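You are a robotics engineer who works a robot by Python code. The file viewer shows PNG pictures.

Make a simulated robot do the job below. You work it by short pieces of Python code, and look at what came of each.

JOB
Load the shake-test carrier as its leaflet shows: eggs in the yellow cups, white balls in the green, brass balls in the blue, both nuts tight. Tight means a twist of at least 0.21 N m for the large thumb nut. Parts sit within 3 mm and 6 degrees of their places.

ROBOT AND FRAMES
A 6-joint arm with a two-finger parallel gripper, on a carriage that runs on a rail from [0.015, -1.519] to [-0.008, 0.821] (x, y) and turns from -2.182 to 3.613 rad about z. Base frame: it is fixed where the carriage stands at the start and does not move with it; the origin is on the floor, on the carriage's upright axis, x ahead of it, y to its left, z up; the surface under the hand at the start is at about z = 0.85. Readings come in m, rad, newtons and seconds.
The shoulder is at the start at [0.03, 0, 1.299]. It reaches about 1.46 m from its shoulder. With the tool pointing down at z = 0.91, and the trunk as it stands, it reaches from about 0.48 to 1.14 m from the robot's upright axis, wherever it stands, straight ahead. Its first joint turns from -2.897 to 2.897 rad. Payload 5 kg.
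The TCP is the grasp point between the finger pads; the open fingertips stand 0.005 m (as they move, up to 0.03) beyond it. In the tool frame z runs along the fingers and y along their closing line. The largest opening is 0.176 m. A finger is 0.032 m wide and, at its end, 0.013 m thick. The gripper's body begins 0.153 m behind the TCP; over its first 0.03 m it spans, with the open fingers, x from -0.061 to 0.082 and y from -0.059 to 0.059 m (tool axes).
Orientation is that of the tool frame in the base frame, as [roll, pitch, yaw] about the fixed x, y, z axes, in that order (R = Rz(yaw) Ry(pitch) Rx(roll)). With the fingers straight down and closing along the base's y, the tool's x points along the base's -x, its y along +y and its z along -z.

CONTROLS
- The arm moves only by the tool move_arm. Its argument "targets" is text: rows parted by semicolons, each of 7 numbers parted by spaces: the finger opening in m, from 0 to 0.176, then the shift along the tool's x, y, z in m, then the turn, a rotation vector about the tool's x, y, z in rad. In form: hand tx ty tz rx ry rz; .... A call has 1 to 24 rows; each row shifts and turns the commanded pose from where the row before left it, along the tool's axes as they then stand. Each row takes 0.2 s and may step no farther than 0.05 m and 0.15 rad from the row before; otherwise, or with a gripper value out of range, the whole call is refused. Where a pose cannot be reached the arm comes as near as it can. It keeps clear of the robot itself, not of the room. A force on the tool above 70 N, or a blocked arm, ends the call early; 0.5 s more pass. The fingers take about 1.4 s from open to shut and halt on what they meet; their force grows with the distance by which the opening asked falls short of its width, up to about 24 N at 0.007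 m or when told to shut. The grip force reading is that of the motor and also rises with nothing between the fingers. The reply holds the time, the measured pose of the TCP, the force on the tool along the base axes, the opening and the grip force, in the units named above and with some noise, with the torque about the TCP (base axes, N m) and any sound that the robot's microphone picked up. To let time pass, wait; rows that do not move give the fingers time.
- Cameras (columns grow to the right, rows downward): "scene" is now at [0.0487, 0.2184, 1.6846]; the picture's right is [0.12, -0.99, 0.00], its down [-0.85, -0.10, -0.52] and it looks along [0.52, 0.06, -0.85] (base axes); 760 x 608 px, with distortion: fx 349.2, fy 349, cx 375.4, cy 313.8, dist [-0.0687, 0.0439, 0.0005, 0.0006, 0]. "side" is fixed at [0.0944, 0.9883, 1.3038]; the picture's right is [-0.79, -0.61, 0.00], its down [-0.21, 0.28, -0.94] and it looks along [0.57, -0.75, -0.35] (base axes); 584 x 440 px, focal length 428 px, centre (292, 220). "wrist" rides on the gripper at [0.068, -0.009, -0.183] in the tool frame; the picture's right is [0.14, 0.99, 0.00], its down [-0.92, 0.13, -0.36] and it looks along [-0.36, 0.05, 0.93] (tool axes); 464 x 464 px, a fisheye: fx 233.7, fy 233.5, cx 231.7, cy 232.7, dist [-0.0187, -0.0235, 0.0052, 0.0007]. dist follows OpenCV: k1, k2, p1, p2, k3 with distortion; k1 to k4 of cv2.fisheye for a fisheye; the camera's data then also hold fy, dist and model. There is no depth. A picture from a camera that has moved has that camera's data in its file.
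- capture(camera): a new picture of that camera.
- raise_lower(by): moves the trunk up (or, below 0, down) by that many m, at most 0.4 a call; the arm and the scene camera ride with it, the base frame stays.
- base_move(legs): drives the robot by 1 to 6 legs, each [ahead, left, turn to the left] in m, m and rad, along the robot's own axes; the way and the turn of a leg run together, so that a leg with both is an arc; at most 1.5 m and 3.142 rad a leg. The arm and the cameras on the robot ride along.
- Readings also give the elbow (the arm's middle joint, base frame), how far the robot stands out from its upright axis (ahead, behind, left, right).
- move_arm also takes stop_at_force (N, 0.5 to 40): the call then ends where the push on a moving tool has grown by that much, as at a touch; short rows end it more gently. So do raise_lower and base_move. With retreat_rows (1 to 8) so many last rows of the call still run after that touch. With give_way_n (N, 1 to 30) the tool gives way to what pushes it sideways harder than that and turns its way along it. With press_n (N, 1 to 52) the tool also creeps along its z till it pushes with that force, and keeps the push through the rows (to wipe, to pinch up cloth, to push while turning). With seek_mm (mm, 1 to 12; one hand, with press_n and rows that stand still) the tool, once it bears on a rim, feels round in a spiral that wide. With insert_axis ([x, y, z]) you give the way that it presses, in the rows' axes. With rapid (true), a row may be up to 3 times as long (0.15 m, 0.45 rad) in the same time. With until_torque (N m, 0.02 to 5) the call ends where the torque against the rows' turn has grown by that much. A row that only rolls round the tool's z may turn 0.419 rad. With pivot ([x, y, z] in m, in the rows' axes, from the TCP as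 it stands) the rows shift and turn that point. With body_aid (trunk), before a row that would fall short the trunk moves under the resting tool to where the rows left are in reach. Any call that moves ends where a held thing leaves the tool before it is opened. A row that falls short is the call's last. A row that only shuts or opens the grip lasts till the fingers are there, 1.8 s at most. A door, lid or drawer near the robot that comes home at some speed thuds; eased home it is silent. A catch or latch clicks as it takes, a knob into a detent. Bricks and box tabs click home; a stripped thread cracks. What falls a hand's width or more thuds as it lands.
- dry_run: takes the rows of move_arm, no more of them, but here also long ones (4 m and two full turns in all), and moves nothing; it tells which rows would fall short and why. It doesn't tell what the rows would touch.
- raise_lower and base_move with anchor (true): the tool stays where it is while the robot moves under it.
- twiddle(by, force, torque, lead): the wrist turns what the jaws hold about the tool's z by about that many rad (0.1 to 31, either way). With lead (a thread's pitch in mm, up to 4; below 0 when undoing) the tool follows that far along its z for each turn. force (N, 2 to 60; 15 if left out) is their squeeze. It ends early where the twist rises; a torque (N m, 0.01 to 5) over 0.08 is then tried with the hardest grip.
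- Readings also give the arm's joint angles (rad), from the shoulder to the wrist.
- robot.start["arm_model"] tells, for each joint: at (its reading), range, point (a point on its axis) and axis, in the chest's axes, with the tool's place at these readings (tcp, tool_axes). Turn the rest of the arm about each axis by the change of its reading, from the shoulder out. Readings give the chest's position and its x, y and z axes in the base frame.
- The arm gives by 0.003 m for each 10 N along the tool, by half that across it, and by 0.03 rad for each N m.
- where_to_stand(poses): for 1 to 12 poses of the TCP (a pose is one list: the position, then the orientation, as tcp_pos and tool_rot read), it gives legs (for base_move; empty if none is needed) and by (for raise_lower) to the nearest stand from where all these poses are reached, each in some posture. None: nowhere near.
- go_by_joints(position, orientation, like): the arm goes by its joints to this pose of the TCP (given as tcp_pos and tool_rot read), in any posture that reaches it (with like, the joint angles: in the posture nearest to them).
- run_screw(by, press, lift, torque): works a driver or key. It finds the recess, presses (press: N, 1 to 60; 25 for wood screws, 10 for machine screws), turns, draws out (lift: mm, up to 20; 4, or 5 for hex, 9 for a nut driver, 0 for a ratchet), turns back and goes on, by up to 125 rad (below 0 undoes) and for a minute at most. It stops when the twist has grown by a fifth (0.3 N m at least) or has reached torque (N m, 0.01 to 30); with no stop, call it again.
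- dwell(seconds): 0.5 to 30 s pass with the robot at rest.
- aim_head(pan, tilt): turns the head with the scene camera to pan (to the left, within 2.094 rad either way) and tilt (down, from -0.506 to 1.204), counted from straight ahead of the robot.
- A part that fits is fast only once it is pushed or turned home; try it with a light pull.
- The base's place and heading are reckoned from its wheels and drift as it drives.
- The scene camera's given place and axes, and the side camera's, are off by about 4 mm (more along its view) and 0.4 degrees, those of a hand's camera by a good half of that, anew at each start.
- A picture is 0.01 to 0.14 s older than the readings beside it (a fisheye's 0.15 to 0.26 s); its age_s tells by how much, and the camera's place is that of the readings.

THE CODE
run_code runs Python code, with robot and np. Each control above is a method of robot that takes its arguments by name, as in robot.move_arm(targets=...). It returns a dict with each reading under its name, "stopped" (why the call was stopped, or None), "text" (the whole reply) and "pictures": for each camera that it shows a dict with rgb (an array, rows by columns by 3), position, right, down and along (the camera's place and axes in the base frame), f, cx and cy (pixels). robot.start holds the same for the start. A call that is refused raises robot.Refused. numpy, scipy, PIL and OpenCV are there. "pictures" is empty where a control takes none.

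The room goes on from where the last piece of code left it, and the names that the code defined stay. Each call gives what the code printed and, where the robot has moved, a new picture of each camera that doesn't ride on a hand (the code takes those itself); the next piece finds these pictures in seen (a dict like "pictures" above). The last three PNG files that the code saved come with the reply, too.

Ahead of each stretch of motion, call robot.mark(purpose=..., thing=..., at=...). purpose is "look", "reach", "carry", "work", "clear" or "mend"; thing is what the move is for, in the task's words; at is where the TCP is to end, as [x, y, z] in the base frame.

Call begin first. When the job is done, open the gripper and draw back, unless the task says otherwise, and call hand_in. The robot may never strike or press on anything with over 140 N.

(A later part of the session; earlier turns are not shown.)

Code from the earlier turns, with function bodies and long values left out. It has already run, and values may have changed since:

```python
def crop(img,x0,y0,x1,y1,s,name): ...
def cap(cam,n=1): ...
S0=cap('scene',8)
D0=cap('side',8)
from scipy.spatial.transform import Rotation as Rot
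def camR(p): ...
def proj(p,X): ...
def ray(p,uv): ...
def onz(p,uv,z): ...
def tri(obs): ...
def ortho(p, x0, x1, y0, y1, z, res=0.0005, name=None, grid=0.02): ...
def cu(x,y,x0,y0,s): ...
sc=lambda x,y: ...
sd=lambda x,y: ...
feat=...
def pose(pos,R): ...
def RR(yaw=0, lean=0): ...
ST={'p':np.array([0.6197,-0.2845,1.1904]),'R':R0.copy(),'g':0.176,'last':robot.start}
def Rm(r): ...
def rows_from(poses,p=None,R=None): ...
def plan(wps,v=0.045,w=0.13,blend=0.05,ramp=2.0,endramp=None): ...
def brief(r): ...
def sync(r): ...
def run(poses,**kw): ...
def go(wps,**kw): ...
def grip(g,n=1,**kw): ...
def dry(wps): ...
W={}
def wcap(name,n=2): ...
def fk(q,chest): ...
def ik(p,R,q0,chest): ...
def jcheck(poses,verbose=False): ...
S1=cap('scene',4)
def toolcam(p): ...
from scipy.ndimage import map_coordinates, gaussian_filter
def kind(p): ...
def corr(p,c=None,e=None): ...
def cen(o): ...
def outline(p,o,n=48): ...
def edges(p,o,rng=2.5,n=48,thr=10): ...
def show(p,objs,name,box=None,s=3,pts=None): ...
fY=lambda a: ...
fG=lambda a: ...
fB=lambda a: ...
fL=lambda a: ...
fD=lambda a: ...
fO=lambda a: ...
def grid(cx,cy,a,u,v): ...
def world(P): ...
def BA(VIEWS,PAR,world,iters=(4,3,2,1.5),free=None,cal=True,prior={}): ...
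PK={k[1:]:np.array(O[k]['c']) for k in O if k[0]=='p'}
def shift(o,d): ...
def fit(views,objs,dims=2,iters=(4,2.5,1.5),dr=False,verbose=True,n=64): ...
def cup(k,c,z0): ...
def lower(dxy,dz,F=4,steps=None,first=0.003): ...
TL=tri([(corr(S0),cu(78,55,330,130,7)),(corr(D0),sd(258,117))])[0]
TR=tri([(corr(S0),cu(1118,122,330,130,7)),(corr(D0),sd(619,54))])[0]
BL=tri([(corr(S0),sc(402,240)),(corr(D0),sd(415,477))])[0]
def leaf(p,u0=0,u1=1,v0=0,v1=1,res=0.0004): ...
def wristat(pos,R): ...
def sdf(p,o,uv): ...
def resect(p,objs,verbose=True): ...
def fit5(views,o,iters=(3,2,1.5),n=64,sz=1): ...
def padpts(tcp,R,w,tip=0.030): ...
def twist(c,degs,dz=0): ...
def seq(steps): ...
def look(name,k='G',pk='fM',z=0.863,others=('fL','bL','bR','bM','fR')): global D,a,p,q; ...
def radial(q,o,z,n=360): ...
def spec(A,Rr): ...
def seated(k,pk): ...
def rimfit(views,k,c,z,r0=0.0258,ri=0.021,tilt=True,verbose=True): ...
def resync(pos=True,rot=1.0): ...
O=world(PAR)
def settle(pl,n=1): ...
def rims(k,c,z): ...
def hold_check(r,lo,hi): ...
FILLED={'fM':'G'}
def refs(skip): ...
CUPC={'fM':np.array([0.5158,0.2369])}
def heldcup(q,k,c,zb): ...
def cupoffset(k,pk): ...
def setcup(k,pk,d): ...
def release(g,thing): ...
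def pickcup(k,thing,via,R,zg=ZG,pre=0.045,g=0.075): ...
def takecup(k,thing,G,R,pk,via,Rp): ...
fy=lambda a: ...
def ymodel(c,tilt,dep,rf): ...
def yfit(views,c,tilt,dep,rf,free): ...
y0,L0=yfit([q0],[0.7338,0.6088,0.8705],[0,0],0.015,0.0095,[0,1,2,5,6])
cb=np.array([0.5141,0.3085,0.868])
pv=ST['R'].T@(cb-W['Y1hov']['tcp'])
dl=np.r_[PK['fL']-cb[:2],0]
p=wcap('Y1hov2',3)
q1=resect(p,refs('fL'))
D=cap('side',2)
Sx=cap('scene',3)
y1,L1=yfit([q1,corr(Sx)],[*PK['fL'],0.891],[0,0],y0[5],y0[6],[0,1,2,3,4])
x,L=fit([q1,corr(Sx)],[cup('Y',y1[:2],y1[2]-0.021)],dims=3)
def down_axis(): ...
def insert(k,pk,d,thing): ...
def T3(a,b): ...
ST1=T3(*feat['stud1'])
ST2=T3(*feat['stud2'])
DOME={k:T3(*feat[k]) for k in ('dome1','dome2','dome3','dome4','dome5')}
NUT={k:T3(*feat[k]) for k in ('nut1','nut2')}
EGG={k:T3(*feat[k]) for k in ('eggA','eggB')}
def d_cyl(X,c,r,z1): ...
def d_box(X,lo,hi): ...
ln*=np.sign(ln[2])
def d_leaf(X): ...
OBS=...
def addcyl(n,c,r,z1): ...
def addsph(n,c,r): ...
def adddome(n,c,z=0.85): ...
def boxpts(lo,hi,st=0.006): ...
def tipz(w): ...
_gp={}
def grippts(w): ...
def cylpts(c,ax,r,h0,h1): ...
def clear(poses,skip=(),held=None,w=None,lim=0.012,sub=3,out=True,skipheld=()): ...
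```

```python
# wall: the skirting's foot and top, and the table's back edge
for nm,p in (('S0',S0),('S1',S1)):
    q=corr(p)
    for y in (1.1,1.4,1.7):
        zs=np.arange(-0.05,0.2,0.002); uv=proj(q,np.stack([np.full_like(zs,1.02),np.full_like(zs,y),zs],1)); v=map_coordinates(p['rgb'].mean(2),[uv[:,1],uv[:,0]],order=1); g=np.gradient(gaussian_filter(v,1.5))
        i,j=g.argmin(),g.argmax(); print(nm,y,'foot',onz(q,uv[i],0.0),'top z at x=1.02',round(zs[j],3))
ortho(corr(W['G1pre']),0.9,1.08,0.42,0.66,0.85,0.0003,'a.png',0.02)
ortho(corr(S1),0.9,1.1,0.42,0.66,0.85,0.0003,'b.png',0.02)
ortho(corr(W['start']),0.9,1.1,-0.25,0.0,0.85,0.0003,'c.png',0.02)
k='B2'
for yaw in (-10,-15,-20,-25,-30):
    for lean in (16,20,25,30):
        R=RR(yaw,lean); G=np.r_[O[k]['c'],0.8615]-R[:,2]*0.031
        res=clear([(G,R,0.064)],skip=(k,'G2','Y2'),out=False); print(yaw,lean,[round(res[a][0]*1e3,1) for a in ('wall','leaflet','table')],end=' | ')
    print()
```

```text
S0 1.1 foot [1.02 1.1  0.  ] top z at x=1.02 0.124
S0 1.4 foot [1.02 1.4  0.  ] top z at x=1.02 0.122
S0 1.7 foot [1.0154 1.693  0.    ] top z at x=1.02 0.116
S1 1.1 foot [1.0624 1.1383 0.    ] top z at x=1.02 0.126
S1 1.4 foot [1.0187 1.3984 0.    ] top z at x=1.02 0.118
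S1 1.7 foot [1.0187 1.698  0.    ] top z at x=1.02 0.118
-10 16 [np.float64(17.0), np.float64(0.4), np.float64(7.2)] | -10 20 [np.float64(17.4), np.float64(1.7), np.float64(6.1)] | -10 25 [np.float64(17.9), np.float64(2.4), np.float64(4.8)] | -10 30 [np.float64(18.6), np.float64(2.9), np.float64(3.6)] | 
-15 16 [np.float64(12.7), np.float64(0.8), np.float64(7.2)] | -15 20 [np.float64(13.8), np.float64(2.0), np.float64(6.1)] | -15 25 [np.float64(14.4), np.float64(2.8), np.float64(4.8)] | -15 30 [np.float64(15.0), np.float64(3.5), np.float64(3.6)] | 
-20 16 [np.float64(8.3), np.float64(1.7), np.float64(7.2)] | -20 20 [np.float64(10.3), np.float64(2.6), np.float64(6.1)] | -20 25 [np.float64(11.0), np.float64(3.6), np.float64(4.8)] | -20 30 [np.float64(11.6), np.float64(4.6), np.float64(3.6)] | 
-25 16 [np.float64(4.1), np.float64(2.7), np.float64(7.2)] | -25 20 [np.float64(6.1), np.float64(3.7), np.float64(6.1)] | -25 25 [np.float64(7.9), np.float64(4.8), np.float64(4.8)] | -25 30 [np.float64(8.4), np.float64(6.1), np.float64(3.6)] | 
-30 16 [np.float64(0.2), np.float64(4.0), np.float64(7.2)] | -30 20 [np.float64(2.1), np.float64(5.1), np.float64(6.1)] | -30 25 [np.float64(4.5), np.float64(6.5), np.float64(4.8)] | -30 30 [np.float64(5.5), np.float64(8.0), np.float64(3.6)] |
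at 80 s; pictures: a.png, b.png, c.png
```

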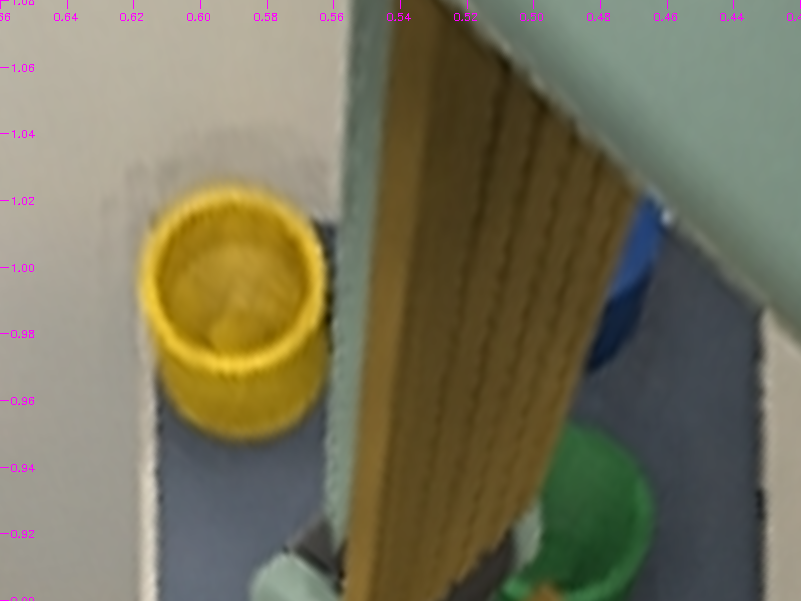

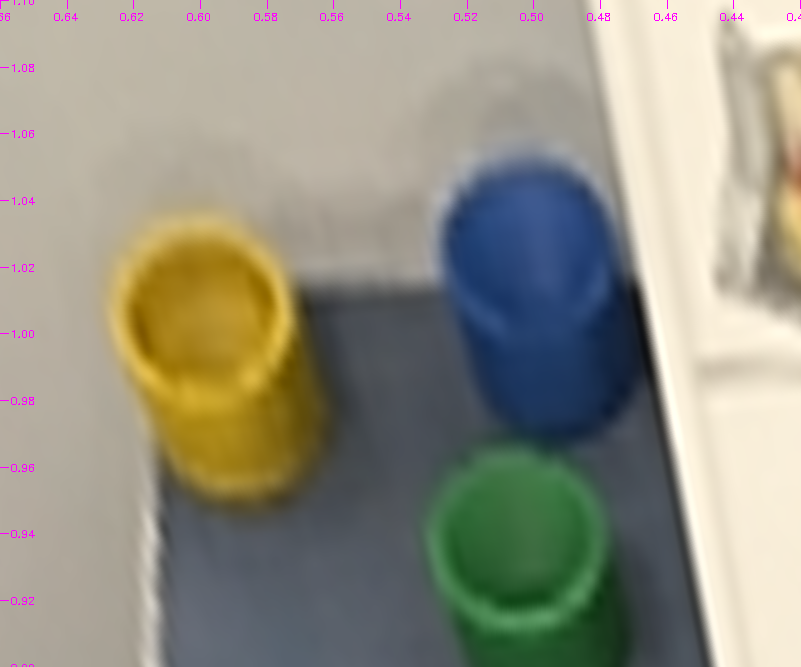

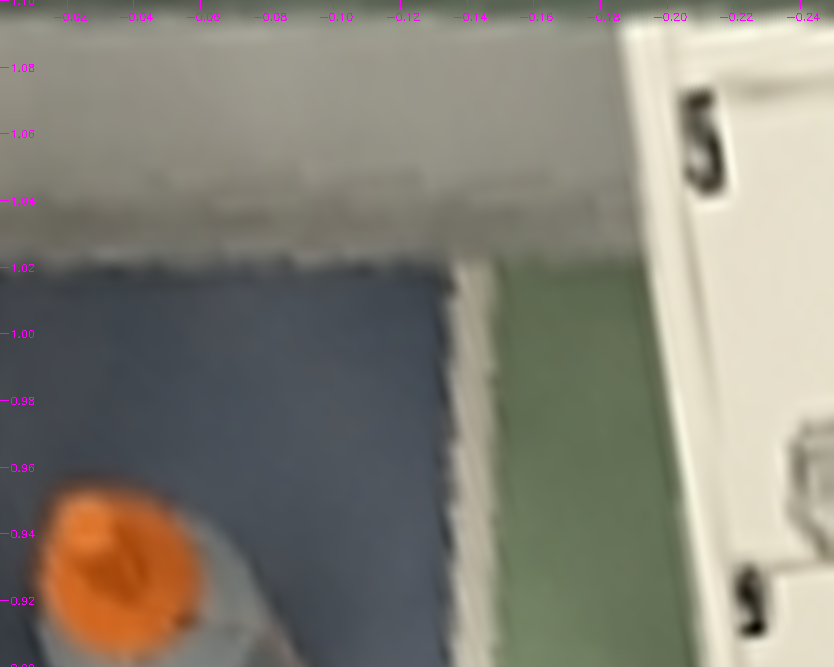

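```python
def dmax(d): return np.linalg.norm(np.maximum(d,0),axis=1)+np.minimum(d.max(1),0)
def d_leaf(X):
    s=(X-TL)@ln
    return np.minimum(np.minimum(dmax(np.stack([s,-s-0.006,X[:,1]-0.432,0.008-X[:,1],X[:,2]-1.118],1)),dmax(np.stack([s,X[:,1]-0.40,0.03-X[:,1],X[:,2]-1.118],1))),d_box(X,[0.815,0.01,0.8],[0.995,0.433,0.855]))
OBS['leaflet']=d_leaf; OBS['wall']=lambda X:1.037-X[:,0]
k='B2'
for yaw in (-15,-20,-25,-30,-35,-40):
    for lean in (16,20,24,28):
        R=RR(yaw,lean); G=np.r_[O[k]['c'],0.8615]-R[:,2]*0.031
        res=clear([(G,R,0.064)],skip=(k,'G2','Y2'),out=False); print(yaw,lean,[float(round(res[a][0]*1e3,1)) for a in ('wall','leaflet','table')],end=' | ')
    print()
k='G2'
for yaw in (-55,-65,-75,-90):
    for lean in (0,4,8):
        R=RR(yaw,lean); G=np.r_[O[k]['c'],0.859]-R[:,2]*0.031
        res=clear([(G,R,0.066)],skip=(k,),out=False); print(yaw,lean,[float(round(res[a][0]*1e3,1)) for a in ('wall','leaflet','B2','Y2')],end=' | ')
    print()
```

```text
-15 16 [17.7, 6.5, 7.2] | -15 20 [18.8, 9.2, 6.1] | -15 24 [19.2, 11.4, 5.1] | -15 28 [19.7, 13.6, 4.1] | 
-20 16 [13.3, 7.8, 7.2] | -20 20 [15.3, 11.4, 6.1] | -20 24 [15.9, 15.0, 5.1] | -20 28 [16.4, 17.5, 4.1] | 
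-25 16 [9.1, 9.6, 7.2] | -25 20 [11.1, 14.4, 6.1] | -25 24 [12.7, 17.7, 5.1] | -25 28 [13.2, 19.1, 4.1] | 
-30 16 [5.2, 11.8, 7.2] | -30 20 [7.1, 16.6, 6.1] | -30 24 [9.1, 18.9, 5.1] | -30 28 [10.3, 19.8, 4.1] | 
-35 16 [1.6, 13.5, 7.2] | -35 20 [3.4, 18.8, 6.1] | -35 24 [5.3, 19.7, 5.1] | -35 28 [7.1, 20.5, 4.1] | 
-40 16 [-1.6, 15.8, 7.2] | -40 20 [0.1, 19.9, 6.1] | -40 24 [1.8, 20.7, 5.1] | -40 28 [3.5, 21.6, 4.1] | 
-55 0 [45.1, 0.6, 14.1, 28.6] | -55 4 [52.5, 13.2, 14.1, 27.3] | -55 8 [60.1, 20.3, 14.2, 26.2] | 
-65 0 [49.1, 3.8, 9.9, 30.2] | -65 4 [54.6, 16.6, 9.9, 28.5] | -65 8 [60.2, 27.6, 10.0, 26.8] | 
-75 0 [55.6, 5.2, 8.8, 35.1] | -75 4 [59.0, 18.0, 8.8, 33.1] | -75 8 [62.4, 31.4, 8.9, 31.2] | 
-90 0 [67.4, 3.1, 11.4, 47.1] | -90 4 [67.4, 16.1, 11.4, 45.0] | -90 8 [67.4, 29.3, 11.4, 43.0] |
at 80 s; pictures: none, as the robot has not moved
```

```python
class Abort(Exception): pass
def safe(pl,minc=0.004,**kw):
    jcheck(pl); res=clear(pl,lim=0.015,**kw); bad={k:v for k,v in res.items() if v[0]<minc and k not in ('table','tray','carrier','mat','held>table','held>tray','held>carrier','held>mat')}
    if bad or min(v[0] for k,v in res.items() if not k.startswith('held>'))<-0.001: raise Abort(str(bad))
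    return pl
def pickcup(k,thing,via,R,ztip,pre=0.045,g=0.07,skip=()):
    c=np.array(O[k]['c']); ax=R[:,2]; G=np.r_[c,0.866]-ax*(0.031-(0.866-ztip)/abs(ax[2]))
    robot.mark(purpose='reach',thing=thing,at=list(G))
    pl=settle(plan(via+[(G-ax*(pre+0.04),R,g),(G-ax*pre,R,g)])); r=run(safe(pl,skip=skip))
    p=wcap(k+'pre'); q=corr(p); x,L=fit(q,O[k]); crop(p['rgb'],60,60,420,360,3,'a.png')
    e=np.array(r['tcp_pos'])-ST['p']; ST['p']=ST['p']+0.5*e; resync(pos=False,rot=0.6); return G+np.r_[x,0]*0.5
def takecup(k,thing,G,R,pk,via,Rp,hov=0.010):
    r=run(safe(plan([(G,R)],v=0.025),skip=(k,))); r=grip(0.0); p=wcap(k+'held')
    if not hold_check(r,0.046,0.055): return
    OBS.pop(k,None)
    q0=corr(p); c0=heldcup(q0,k,np.r_[O[k]['c'],0.85],0.85); print('cup-tcp',c0-p['tcp'])
    tc=corr(wristat(ST['p'],ST['R'])); a=camR(q0)@(c0-q0['position']); off=ST['R'].T@(tc['position']+camR(tc).T@a-ST['p']); print('off',off)
    T=np.r_[PK[pk],0.860+hov]-Rp@off; HELD=cylpts(off,ST['R'].T@[0,0,1],0.026,0,0.021)
    robot.mark(purpose='carry',thing=thing,at=list(T-[0,0,hov]))
    pl=settle(plan(via+[(T+[0,0,0.085],Rp),(T,Rp)],blend=0.04)); r=run(safe(pl,held=HELD,w=0.051))
    wcap(k+'hov',3); return cupoffset(k,pk)
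release(0.064,'yellow cup'); resync(rot=0.5)
RG2=RR(-55,8)
G=pickcup('G2','green cup',[(ST['p']+[0,0,0.09],RR(42,-8)),([0.66,0.42,1.02],RR(5,0),0.07),([0.82,0.52,1.0],RR(-45,7))],RG2,0.8595,skip=('cup_fL',))
```

```text
t 80.8 tcp [0.5181, 0.3122, 0.9011] err mm [0. 0. 0.] mrad [-3. -2. -1.] F [0.4, 0.0, -0.5] M [0.01, 0.02, 0.03] w 0.0635 gf 0.0 stop None
   > mean force: [-0.03, 0.31, -0.02]
   > joints allow a turn about the tool's z of: [3.142, -2.793]
rows 20 max joint step 0.14 min [-0.62  0.45  0.    1.04 -0.16  0.74 -0.13] max [-0.57  0.97  0.    2.08  0.    1.15  1.6 ]
clear mm: {'cup_fM': (np.float64(6.5), 0), 'tray': (np.float64(8.0), 0), 'carrier': (np.float64(13.0), 0)}
t 85.1 tcp [0.9027, 0.5024, 0.9381] err mm [-0.4 -1.6  3.3] mrad [ 3.  2. -4.] F [0.0, 0.6, -0.1] M [0.02, -0.02, 0.0] w 0.0696 gf 0.0 stop None
   > joints allow a turn about the tool's z of: [1.396, -4.538]
  fit mm [1.39 0.41] n 58 inl 54 med -0.18 mad 0.27
at 85 s; pictures: scene, side, a.png
```

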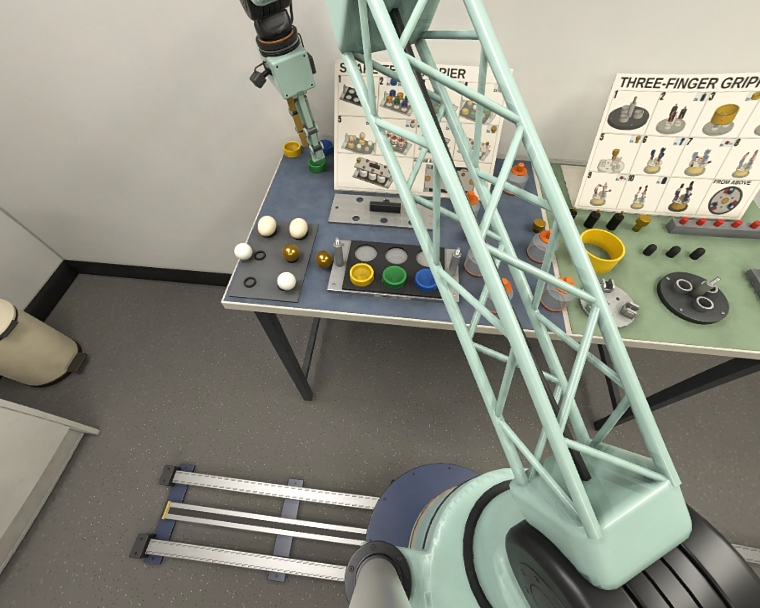

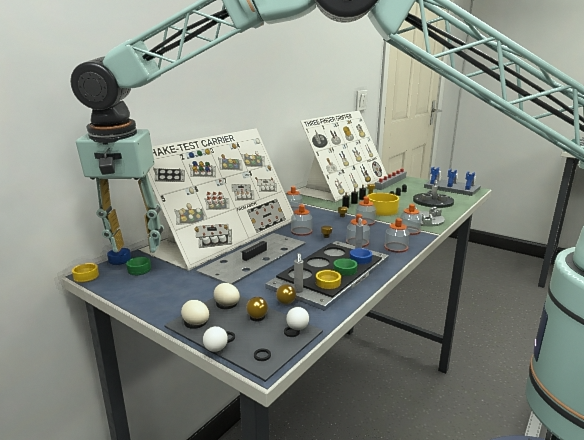

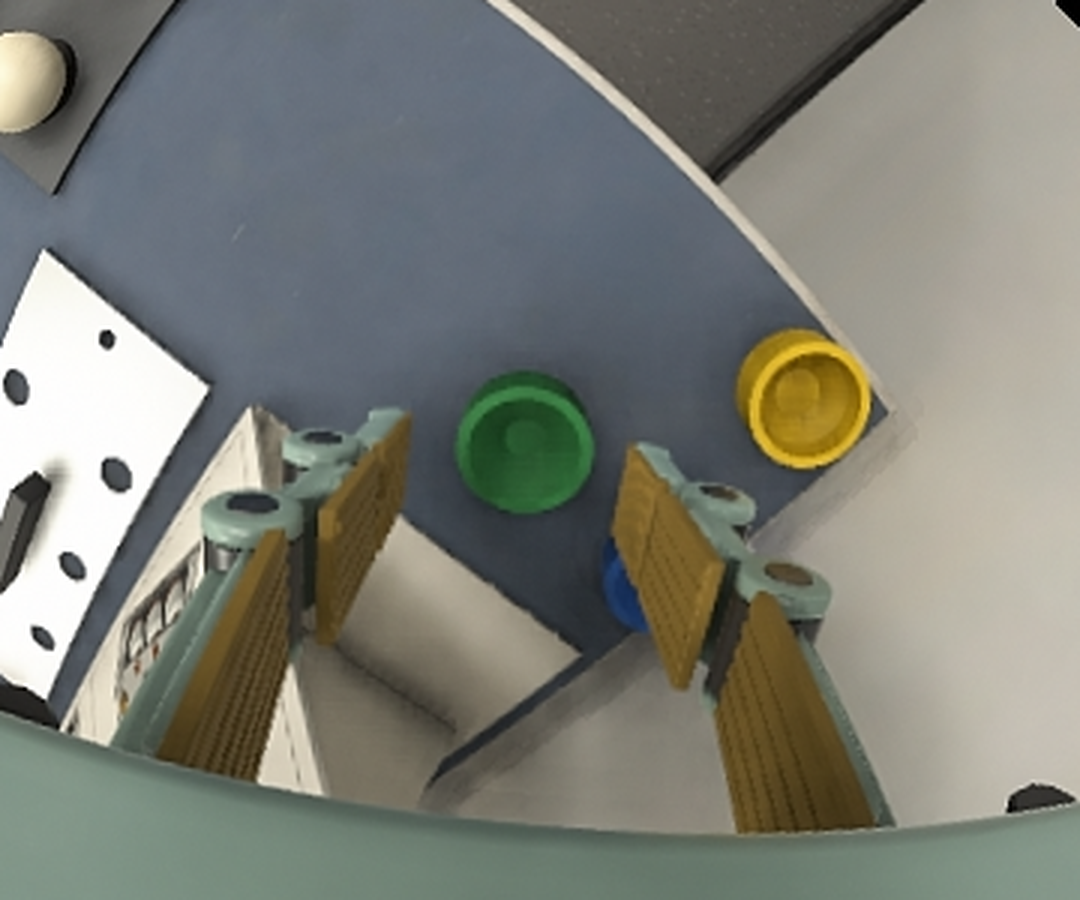

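```python
fit(corr(W['G2pre']),O['Y2'])
d=takecup('G2','green cup',G,RG2,'bR',[(G-RG2[:,2]*0.07,RG2),([0.76,0.44,1.0],RR(-30,8)),([0.63,0.22,1.0],RR(28,8))],RR(42,8))
```

```text
fit mm [2.07 0.03] n 63 inl 61 med -0.12 mad 0.18
rows 4 max joint step 0.02 min [-0.57  0.98  0.    1.05 -0.16  1.06  1.6 ] max [-0.56  1.01  0.    1.07 -0.15  1.11  1.6 ]
clear mm: {'table': (np.float64(7.6), 3), 'B2': (np.float64(11.9), 3)}
t 86.3 tcp [0.908, 0.5002, 0.8903] err mm [0.6 1.1 0.1] mrad [ 2. -0. -1.] F [-0.7, 0.0, 0.5] M [0.02, -0.04, -0.01] w 0.0696 gf 0.0 stop None
   > joints allow a turn about the tool's z of: [1.396, -4.538]
t 87.4 tcp [0.9075, 0.5005, 0.8904] err mm [0.1 1.4 0.2] mrad [ 3. -1. -1.] F [-0.5, 0.1, -0.5] M [0.0, 0.02, 0.0] w 0.0507 gf 23.5 stop None
   > mean force: [0.16, -0.07, 0.23]
   > joints allow a turn about the tool's z of: [1.396, -4.538]
held True
  fit mm [-0.13  0.47 -0.36] n 55 inl 51 med 0.00 mad 0.26
cup-tcp [ 0.001  -0.004  -0.0408]
off [ 0.0018 -0.0001  0.0421]
rows 20 max joint step 0.22 min [-0.59  0.35  0.    1.06 -0.17  0.25 -0.73] max [-0.25  0.99  0.    2.32  0.26  1.12  1.6 ]
clear mm: {'held>table': (np.float64(4.0), 0), 'held>tray': (np.float64(5.0), 18), 'held>carrier': (np.float64(10.0), 18), 'cup_fR': (np.float64(12.9), 18), 'table': (np.float64(13.1), 0), 'tray': (np.float64(14.0), 18)}
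t 91.8 tcp [0.5868, 0.1636, 0.9111] err mm [ 1.9  0.1 -0.8] mrad [-2. -4.  4.] F [-0.6, -0.2, -0.6] M [0.04, 0.0, 0.02] w 0.0507 gf 23.4 stop None
   > joints allow a turn about the tool's z of: [3.665, -2.269]
  fit mm [-0.13  0.47 -0.36] n 55 inl 51 med 0.00 mad 0.26
  fit mm [ 2.34 -0.51  0.21] n 333 inl 312 med 0.07 mad 0.24
  fit mm [-0.81 -0.33  1.17] n 50 inl 48 med 0.02 mad 0.23
cam [-0.0007 -0.0193  0.2371] [-0.0003 -0.0194  0.2357] table z 0.8496437503974964
pocket-cup mm [ 0.193  -1.3339 -8.7008]
at 92 s; pictures: scene, side, a.png
```

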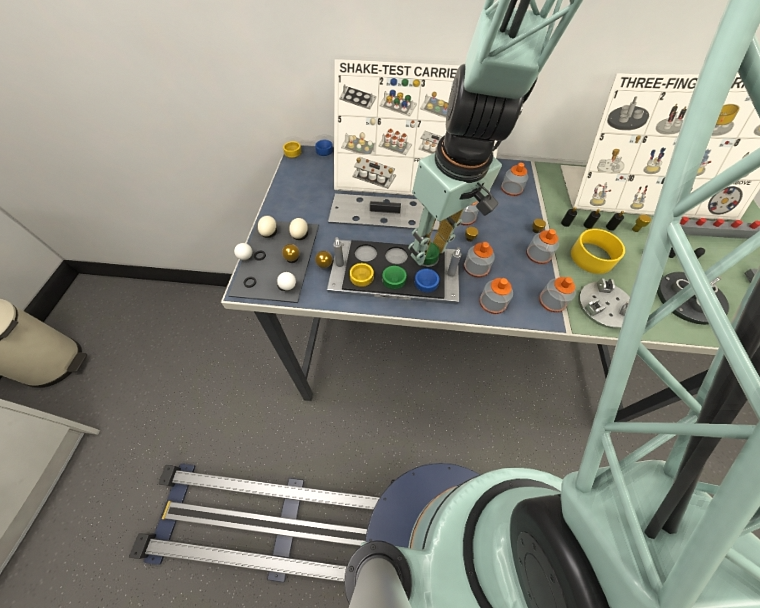

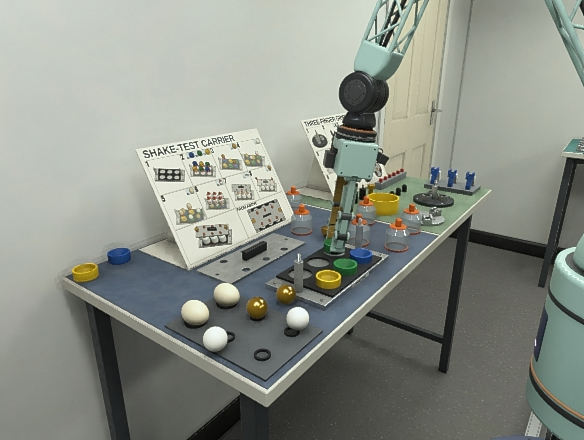

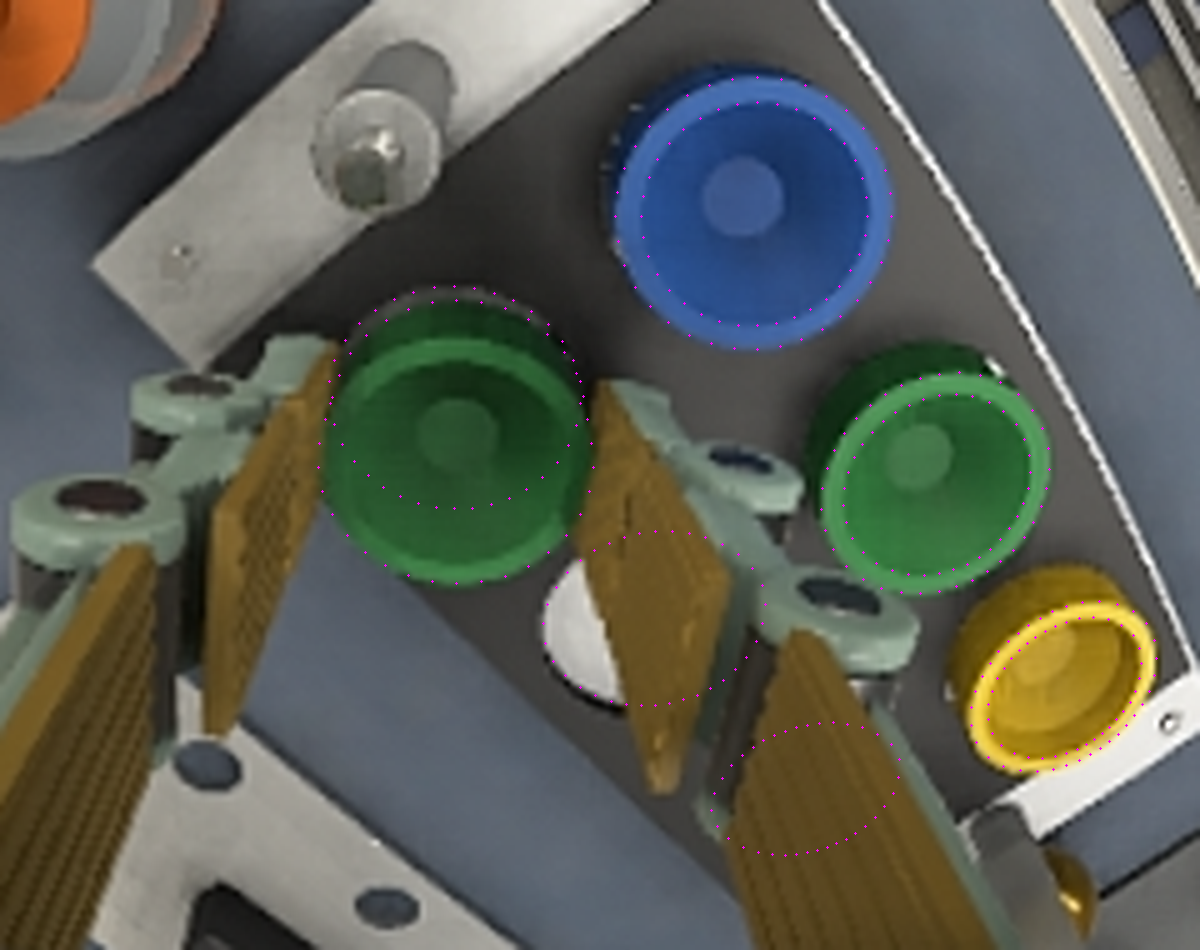

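```python
def refine(k,pk,d):
    q1=resect(W[k+'hov'],refs(pk),False); c=np.r_[PK[pk],0.86]-d; Sx=cap('scene',3)
    x,L=fit([q1,corr(Sx)],[cup(k,c,c[2]),rims(k,c,c[2]+0.0211)[1]],dims=3,iters=(1.5,1.2)); print((d-x)*1e3); return d-x*0.6
d=refine('G2','bR',d); print(d)
insert('G2','bR',d,'green cup')
```

```text
fit mm [-0.21  0.02  0.2 ] n 80 inl 74 med -0.03 mad 0.23
[ 0.3991 -1.3577 -8.8989]
[ 0.0003 -0.0013 -0.0088]
t 93.1 tcp [0.5864, 0.1619, 0.9059] err mm [ 1.2 -0.2  4. ] mrad [-3. -5.  3.] F [-0.3, -0.5, 0.3] M [0.01, 0.02, -0.03] w 0.0507 gf 23.6 stop stopped in row 4: the force on the tool changed by as much as was asked; the commanded pose now lies on the row's line, as far along as the tool got
   > joints allow a turn about the tool's z of: [3.665, -2.269]
   > stopped in row 4: the force on the tool changed by as much as was asked; the commanded pose now lies on the row's line, as far along as the tool got
went 0.005199999999999982 of 0.008819684640328595
t 98.5 tcp [0.5851, 0.163, 0.9013] err mm [-1.3  1.1 -4.6] mrad [-5. -7. 13.] F [1.5, -2.4, 1.0] M [-0.07, -0.01, -0.05] w 0.0507 gf 23.4 stop stopped in row 2: it sank and bears again, or is held from two sides; the commanded pose is now the measured one
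   > mean force: [-0.29, -0.28, 4.98]
   > joints allow a turn about the tool's z of: [3.84, -2.269]
   > the tool went since the first touch: [-0.0005, 0.0006, -0.0033]
   > stopped in row 2: it sank and bears again, or is held from two sides; the commanded pose is now the measured one
went 0.009800000000000031 of 0.008819684640328595
  fit mm [ 1.61 -1.61  0.72] n 333 inl 307 med 0.09 mad 0.25
  rim [0.5879 0.1669 0.8804] r 25.91 21.34 tilt [ 0.4 -0.5] n 188 152
[0.588  0.1662]
at 98 s; pictures: scene, side, a.png, b.png, c.png
```

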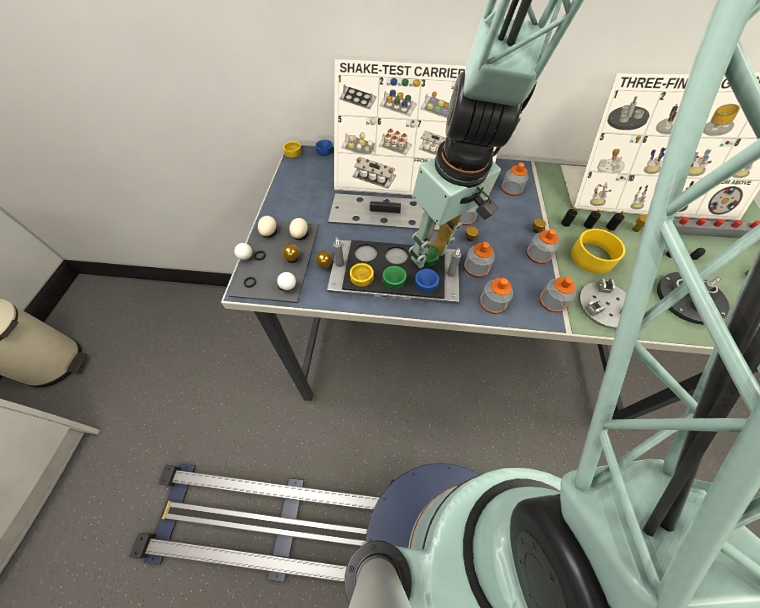

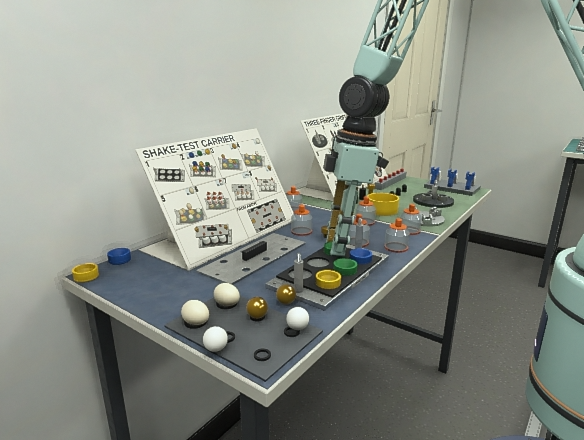

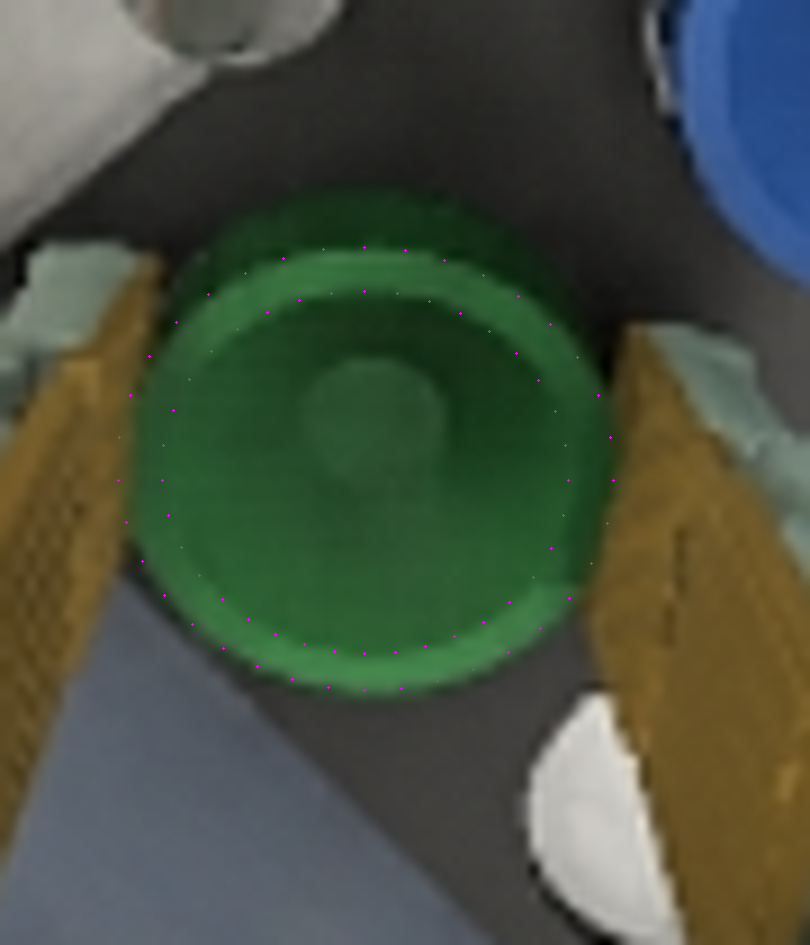

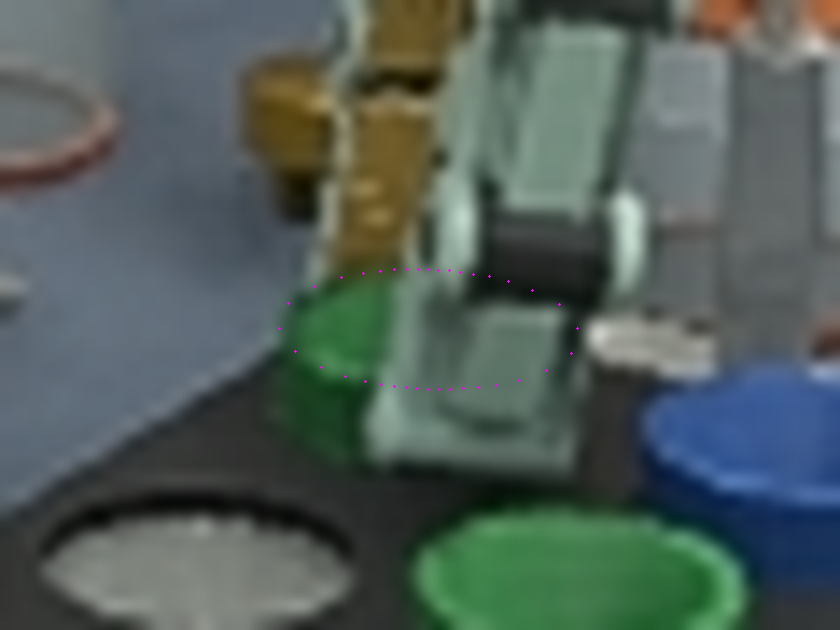

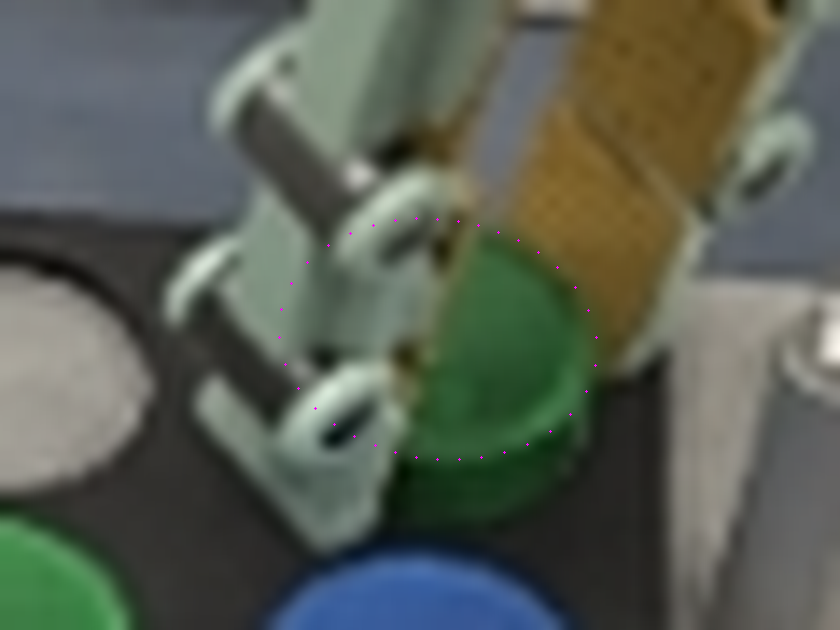

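```python
FILLED['bR']='G'; addcyl('cup_bR',PK['bR'],0.026,0.881)
release(0.064,'green cup'); resync(rot=0.7)
RY2=RR(-12,11)
G=pickcup('Y2','yellow cup',[(ST['p']+[0,0,0.085],RR(40,8)),([0.72,0.40,1.01],RR(15,10),0.07),([0.88,0.56,0.99],RR(-8,11))],RY2,0.860,skip=('cup_bR',))
d=takecup('Y2','yellow cup',G,RY2,'bM',[(G-RY2[:,2]*0.07,RY2),([0.80,0.50,1.0],RR(-22,11)),([0.63,0.28,1.0],RR(-38,11))],RR(-42,11))
```

```text
t 99.2 tcp [0.585, 0.1629, 0.9013] err mm [-0.1 -0.1  0. ] mrad [0. 0. 0.] F [0.1, 0.2, 0.8] M [-0.02, 0.0, -0.01] w 0.0637 gf 0.1 stop None
   > mean force: [0.36, -0.41, 0.16]
   > joints allow a turn about the tool's z of: [3.84, -2.269]
rows 19 max joint step 0.17 min [-0.62  0.36  0.    0.79 -0.16  0.26 -0.71] max [-0.25  1.09  0.    2.32  0.23  1.14  0.88]
clear mm: {'tray': (np.float64(8.8), 0), 'cup_fR': (np.float64(10.6), 0), 'carrier': (np.float64(13.8), 0)}
t 103.5 tcp [0.9603, 0.5913, 0.9354] err mm [-0.6  0.9  0.8] mrad [ 2. -1. -1.] F [-0.6, -0.2, -0.4] M [0.03, -0.01, -0.02] w 0.0697 gf 0.1 stop None
   > joints allow a turn about the tool's z of: [2.094, -3.84]
  fit mm [ 3.07 -0.27] n 64 inl 62 med -0.19 mad 0.28
rows 4 max joint step 0.02 min [-0.61  1.1   0.    0.78 -0.16  1.1   0.87] max [-0.6   1.13  0.    0.79 -0.15  1.12  0.87]
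clear mm: {'table': (np.float64(7.2), 3)}
t 104.8 tcp [0.9709, 0.5894, 0.89] err mm [ 0.   0.9 -0.4] mrad [ 2. -1. -1.] F [-0.1, 0.5, 0.6] M [0.0, 0.05, -0.02] w 0.0697 gf 0.2 stop None
   > joints allow a turn about the tool's z of: [2.094, -3.84]
t 105.8 tcp [0.9708, 0.5894, 0.8902] err mm [-0.1  0.9 -0.2] mrad [ 2. -1. -1.] F [0.1, -0.4, -0.3] M [-0.02, -0.01, -0.01] w 0.0519 gf 23.5 stop None
   > mean force: [-0.18, -0.17, 0.38]
   > joints allow a turn about the tool's z of: [2.094, -3.84]
held True
  fit mm [ 2.71 -0.23 -1.64] n 120 inl 114 med 0.01 mad 0.26
cup-tcp [ 0.0059 -0.002  -0.0418]
off [0.0014 0.     0.0425]
rows 18 max joint step 0.17 min [-0.63  0.39  0.    0.79 -0.49  0.4   0.87] max [-0.51  1.12  0.    2.23 -0.15  1.13  1.69]
clear mm: {'held>table': (np.float64(4.2), 0), 'held>tray': (np.float64(5.0), 16), 'held>carrier': (np.float64(10.0), 16), 'cup_fM': (np.float64(11.1), 16), 'cup_bR': (np.float64(11.3), 16), 'table': (np.float64(12.8), 0), 'tray': (np.float64(13.6), 16)}
t 109.7 tcp [0.5829, 0.2402, 0.9127] err mm [ 0.6 -2.3  0.7] mrad [-2. -1.  0.] F [-0.6, 0.2, -0.2] M [0.01, 0.01, 0.0] w 0.0519 gf 23.2 stop None
   > joints allow a turn about the tool's z of: [1.222, -4.712]
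  fit mm [ 2.71 -0.23 -1.64] n 120 inl 114 med 0.01 mad 0.26
  fit mm [ 0.03 -0.71  1.06] n 411 inl 344 med 0.07 mad 0.32
  fit mm [ 0.04 -0.11 -0.06] n 120 inl 101 med 0.02 mad 0.29
cam [-0.0006 -0.0191  0.2376] [-0.0007 -0.0191  0.2377] table z 0.8483553827945213
pocket-cup mm [ -0.3187   1.8472 -10.6999]
at 110 s; pictures: scene, side, a.png
```

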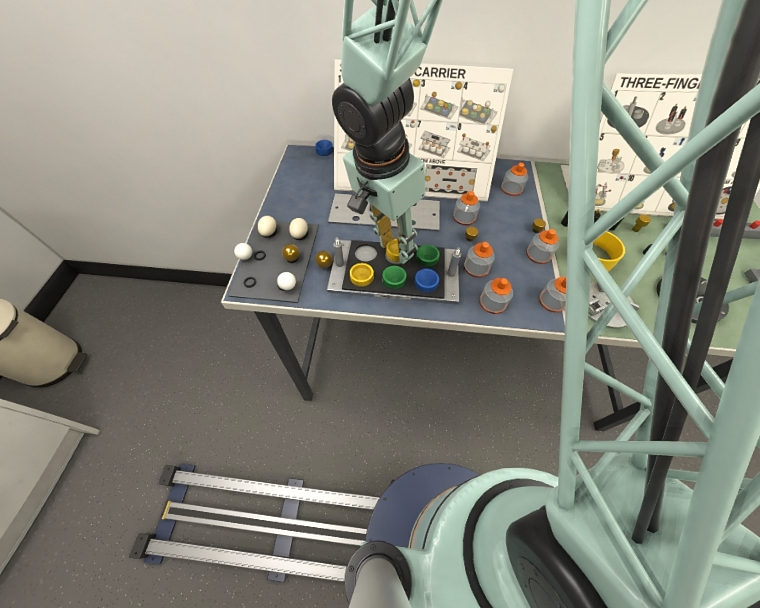

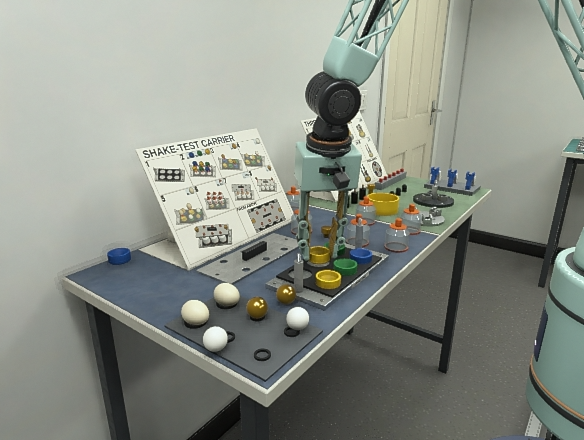

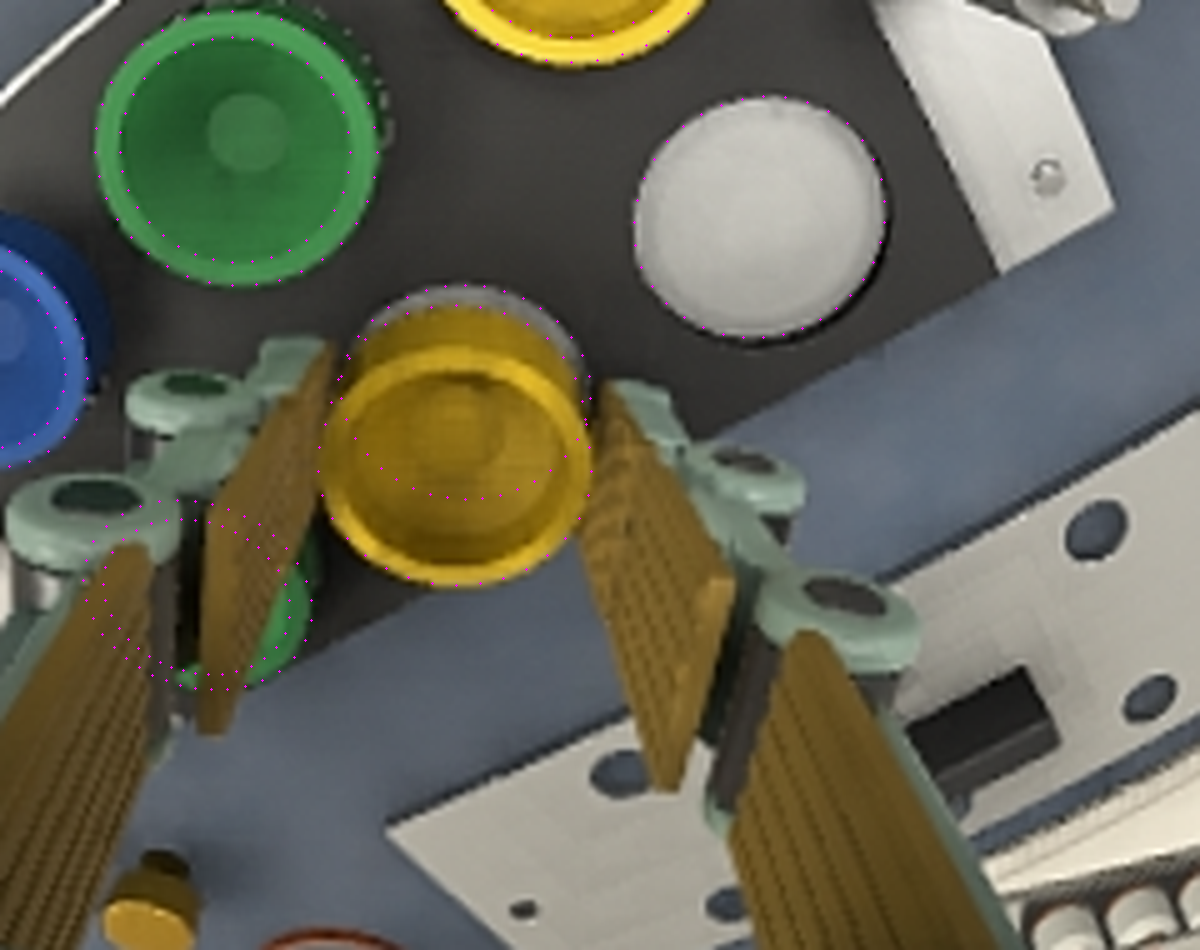

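```python
d=refine('Y2','bM',d); d[:2]*=0.75; print(d)
insert('Y2','bM',d,'yellow cup')
```

```text
fit mm [-0.2   0.14  0.44] n 192 inl 169 med -0.03 mad 0.29
[ -0.1177   1.7065 -11.1424]
[-0.0001  0.0013 -0.011 ]
t 111.1 tcp [0.5816, 0.2425, 0.9074] err mm [-0.5 -1.3  7.6] mrad [-2. -1.  0.] F [-0.8, 0.2, 0.1] M [0.01, 0.0, -0.01] w 0.0519 gf 23.0 stop stopped in row 5: the force on the tool changed by as much as was asked; the commanded pose now lies on the row's line, as far along as the tool got
   > joints allow a turn about the tool's z of: [1.222, -4.712]
   > stopped in row 5: the force on the tool changed by as much as was asked; the commanded pose now lies on the row's line, as far along as the tool got
went 0.005299999999999971 of 0.010965429672352655
t 117.2 tcp [0.5828, 0.2418, 0.9026] err mm [ 1.2 -0.7 -4.8] mrad [-5. -3. 20.] F [-1.0, 1.0, -0.2] M [0.01, 0.04, 0.03] w 0.0519 gf 24.1 stop stopped in row 2: it sank and bears again, or is held from two sides; the commanded pose is now the measured one
   > mean force: [0.46, -0.07, 5.12]
   > joints allow a turn about the tool's z of: [1.222, -4.712]
   > the tool went since the first touch: [0.0009, -0.0002, -0.0039]
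   > stopped in row 2: it sank and bears again, or is held from two sides; the commanded pose is now the measured one
went 0.010099999999999998 of 0.010965429672352655
  fit mm [-0.01 -1.49  1.19] n 413 inl 337 med 0.05 mad 0.30
  rim [0.5876 0.2383 0.8817] r 25.67 21.38 tilt [-0.8 -0.1] n 270 254
[0.5873 0.238 ]
at 117 s; pictures: scene, side, a.png, b.png, c.png
```

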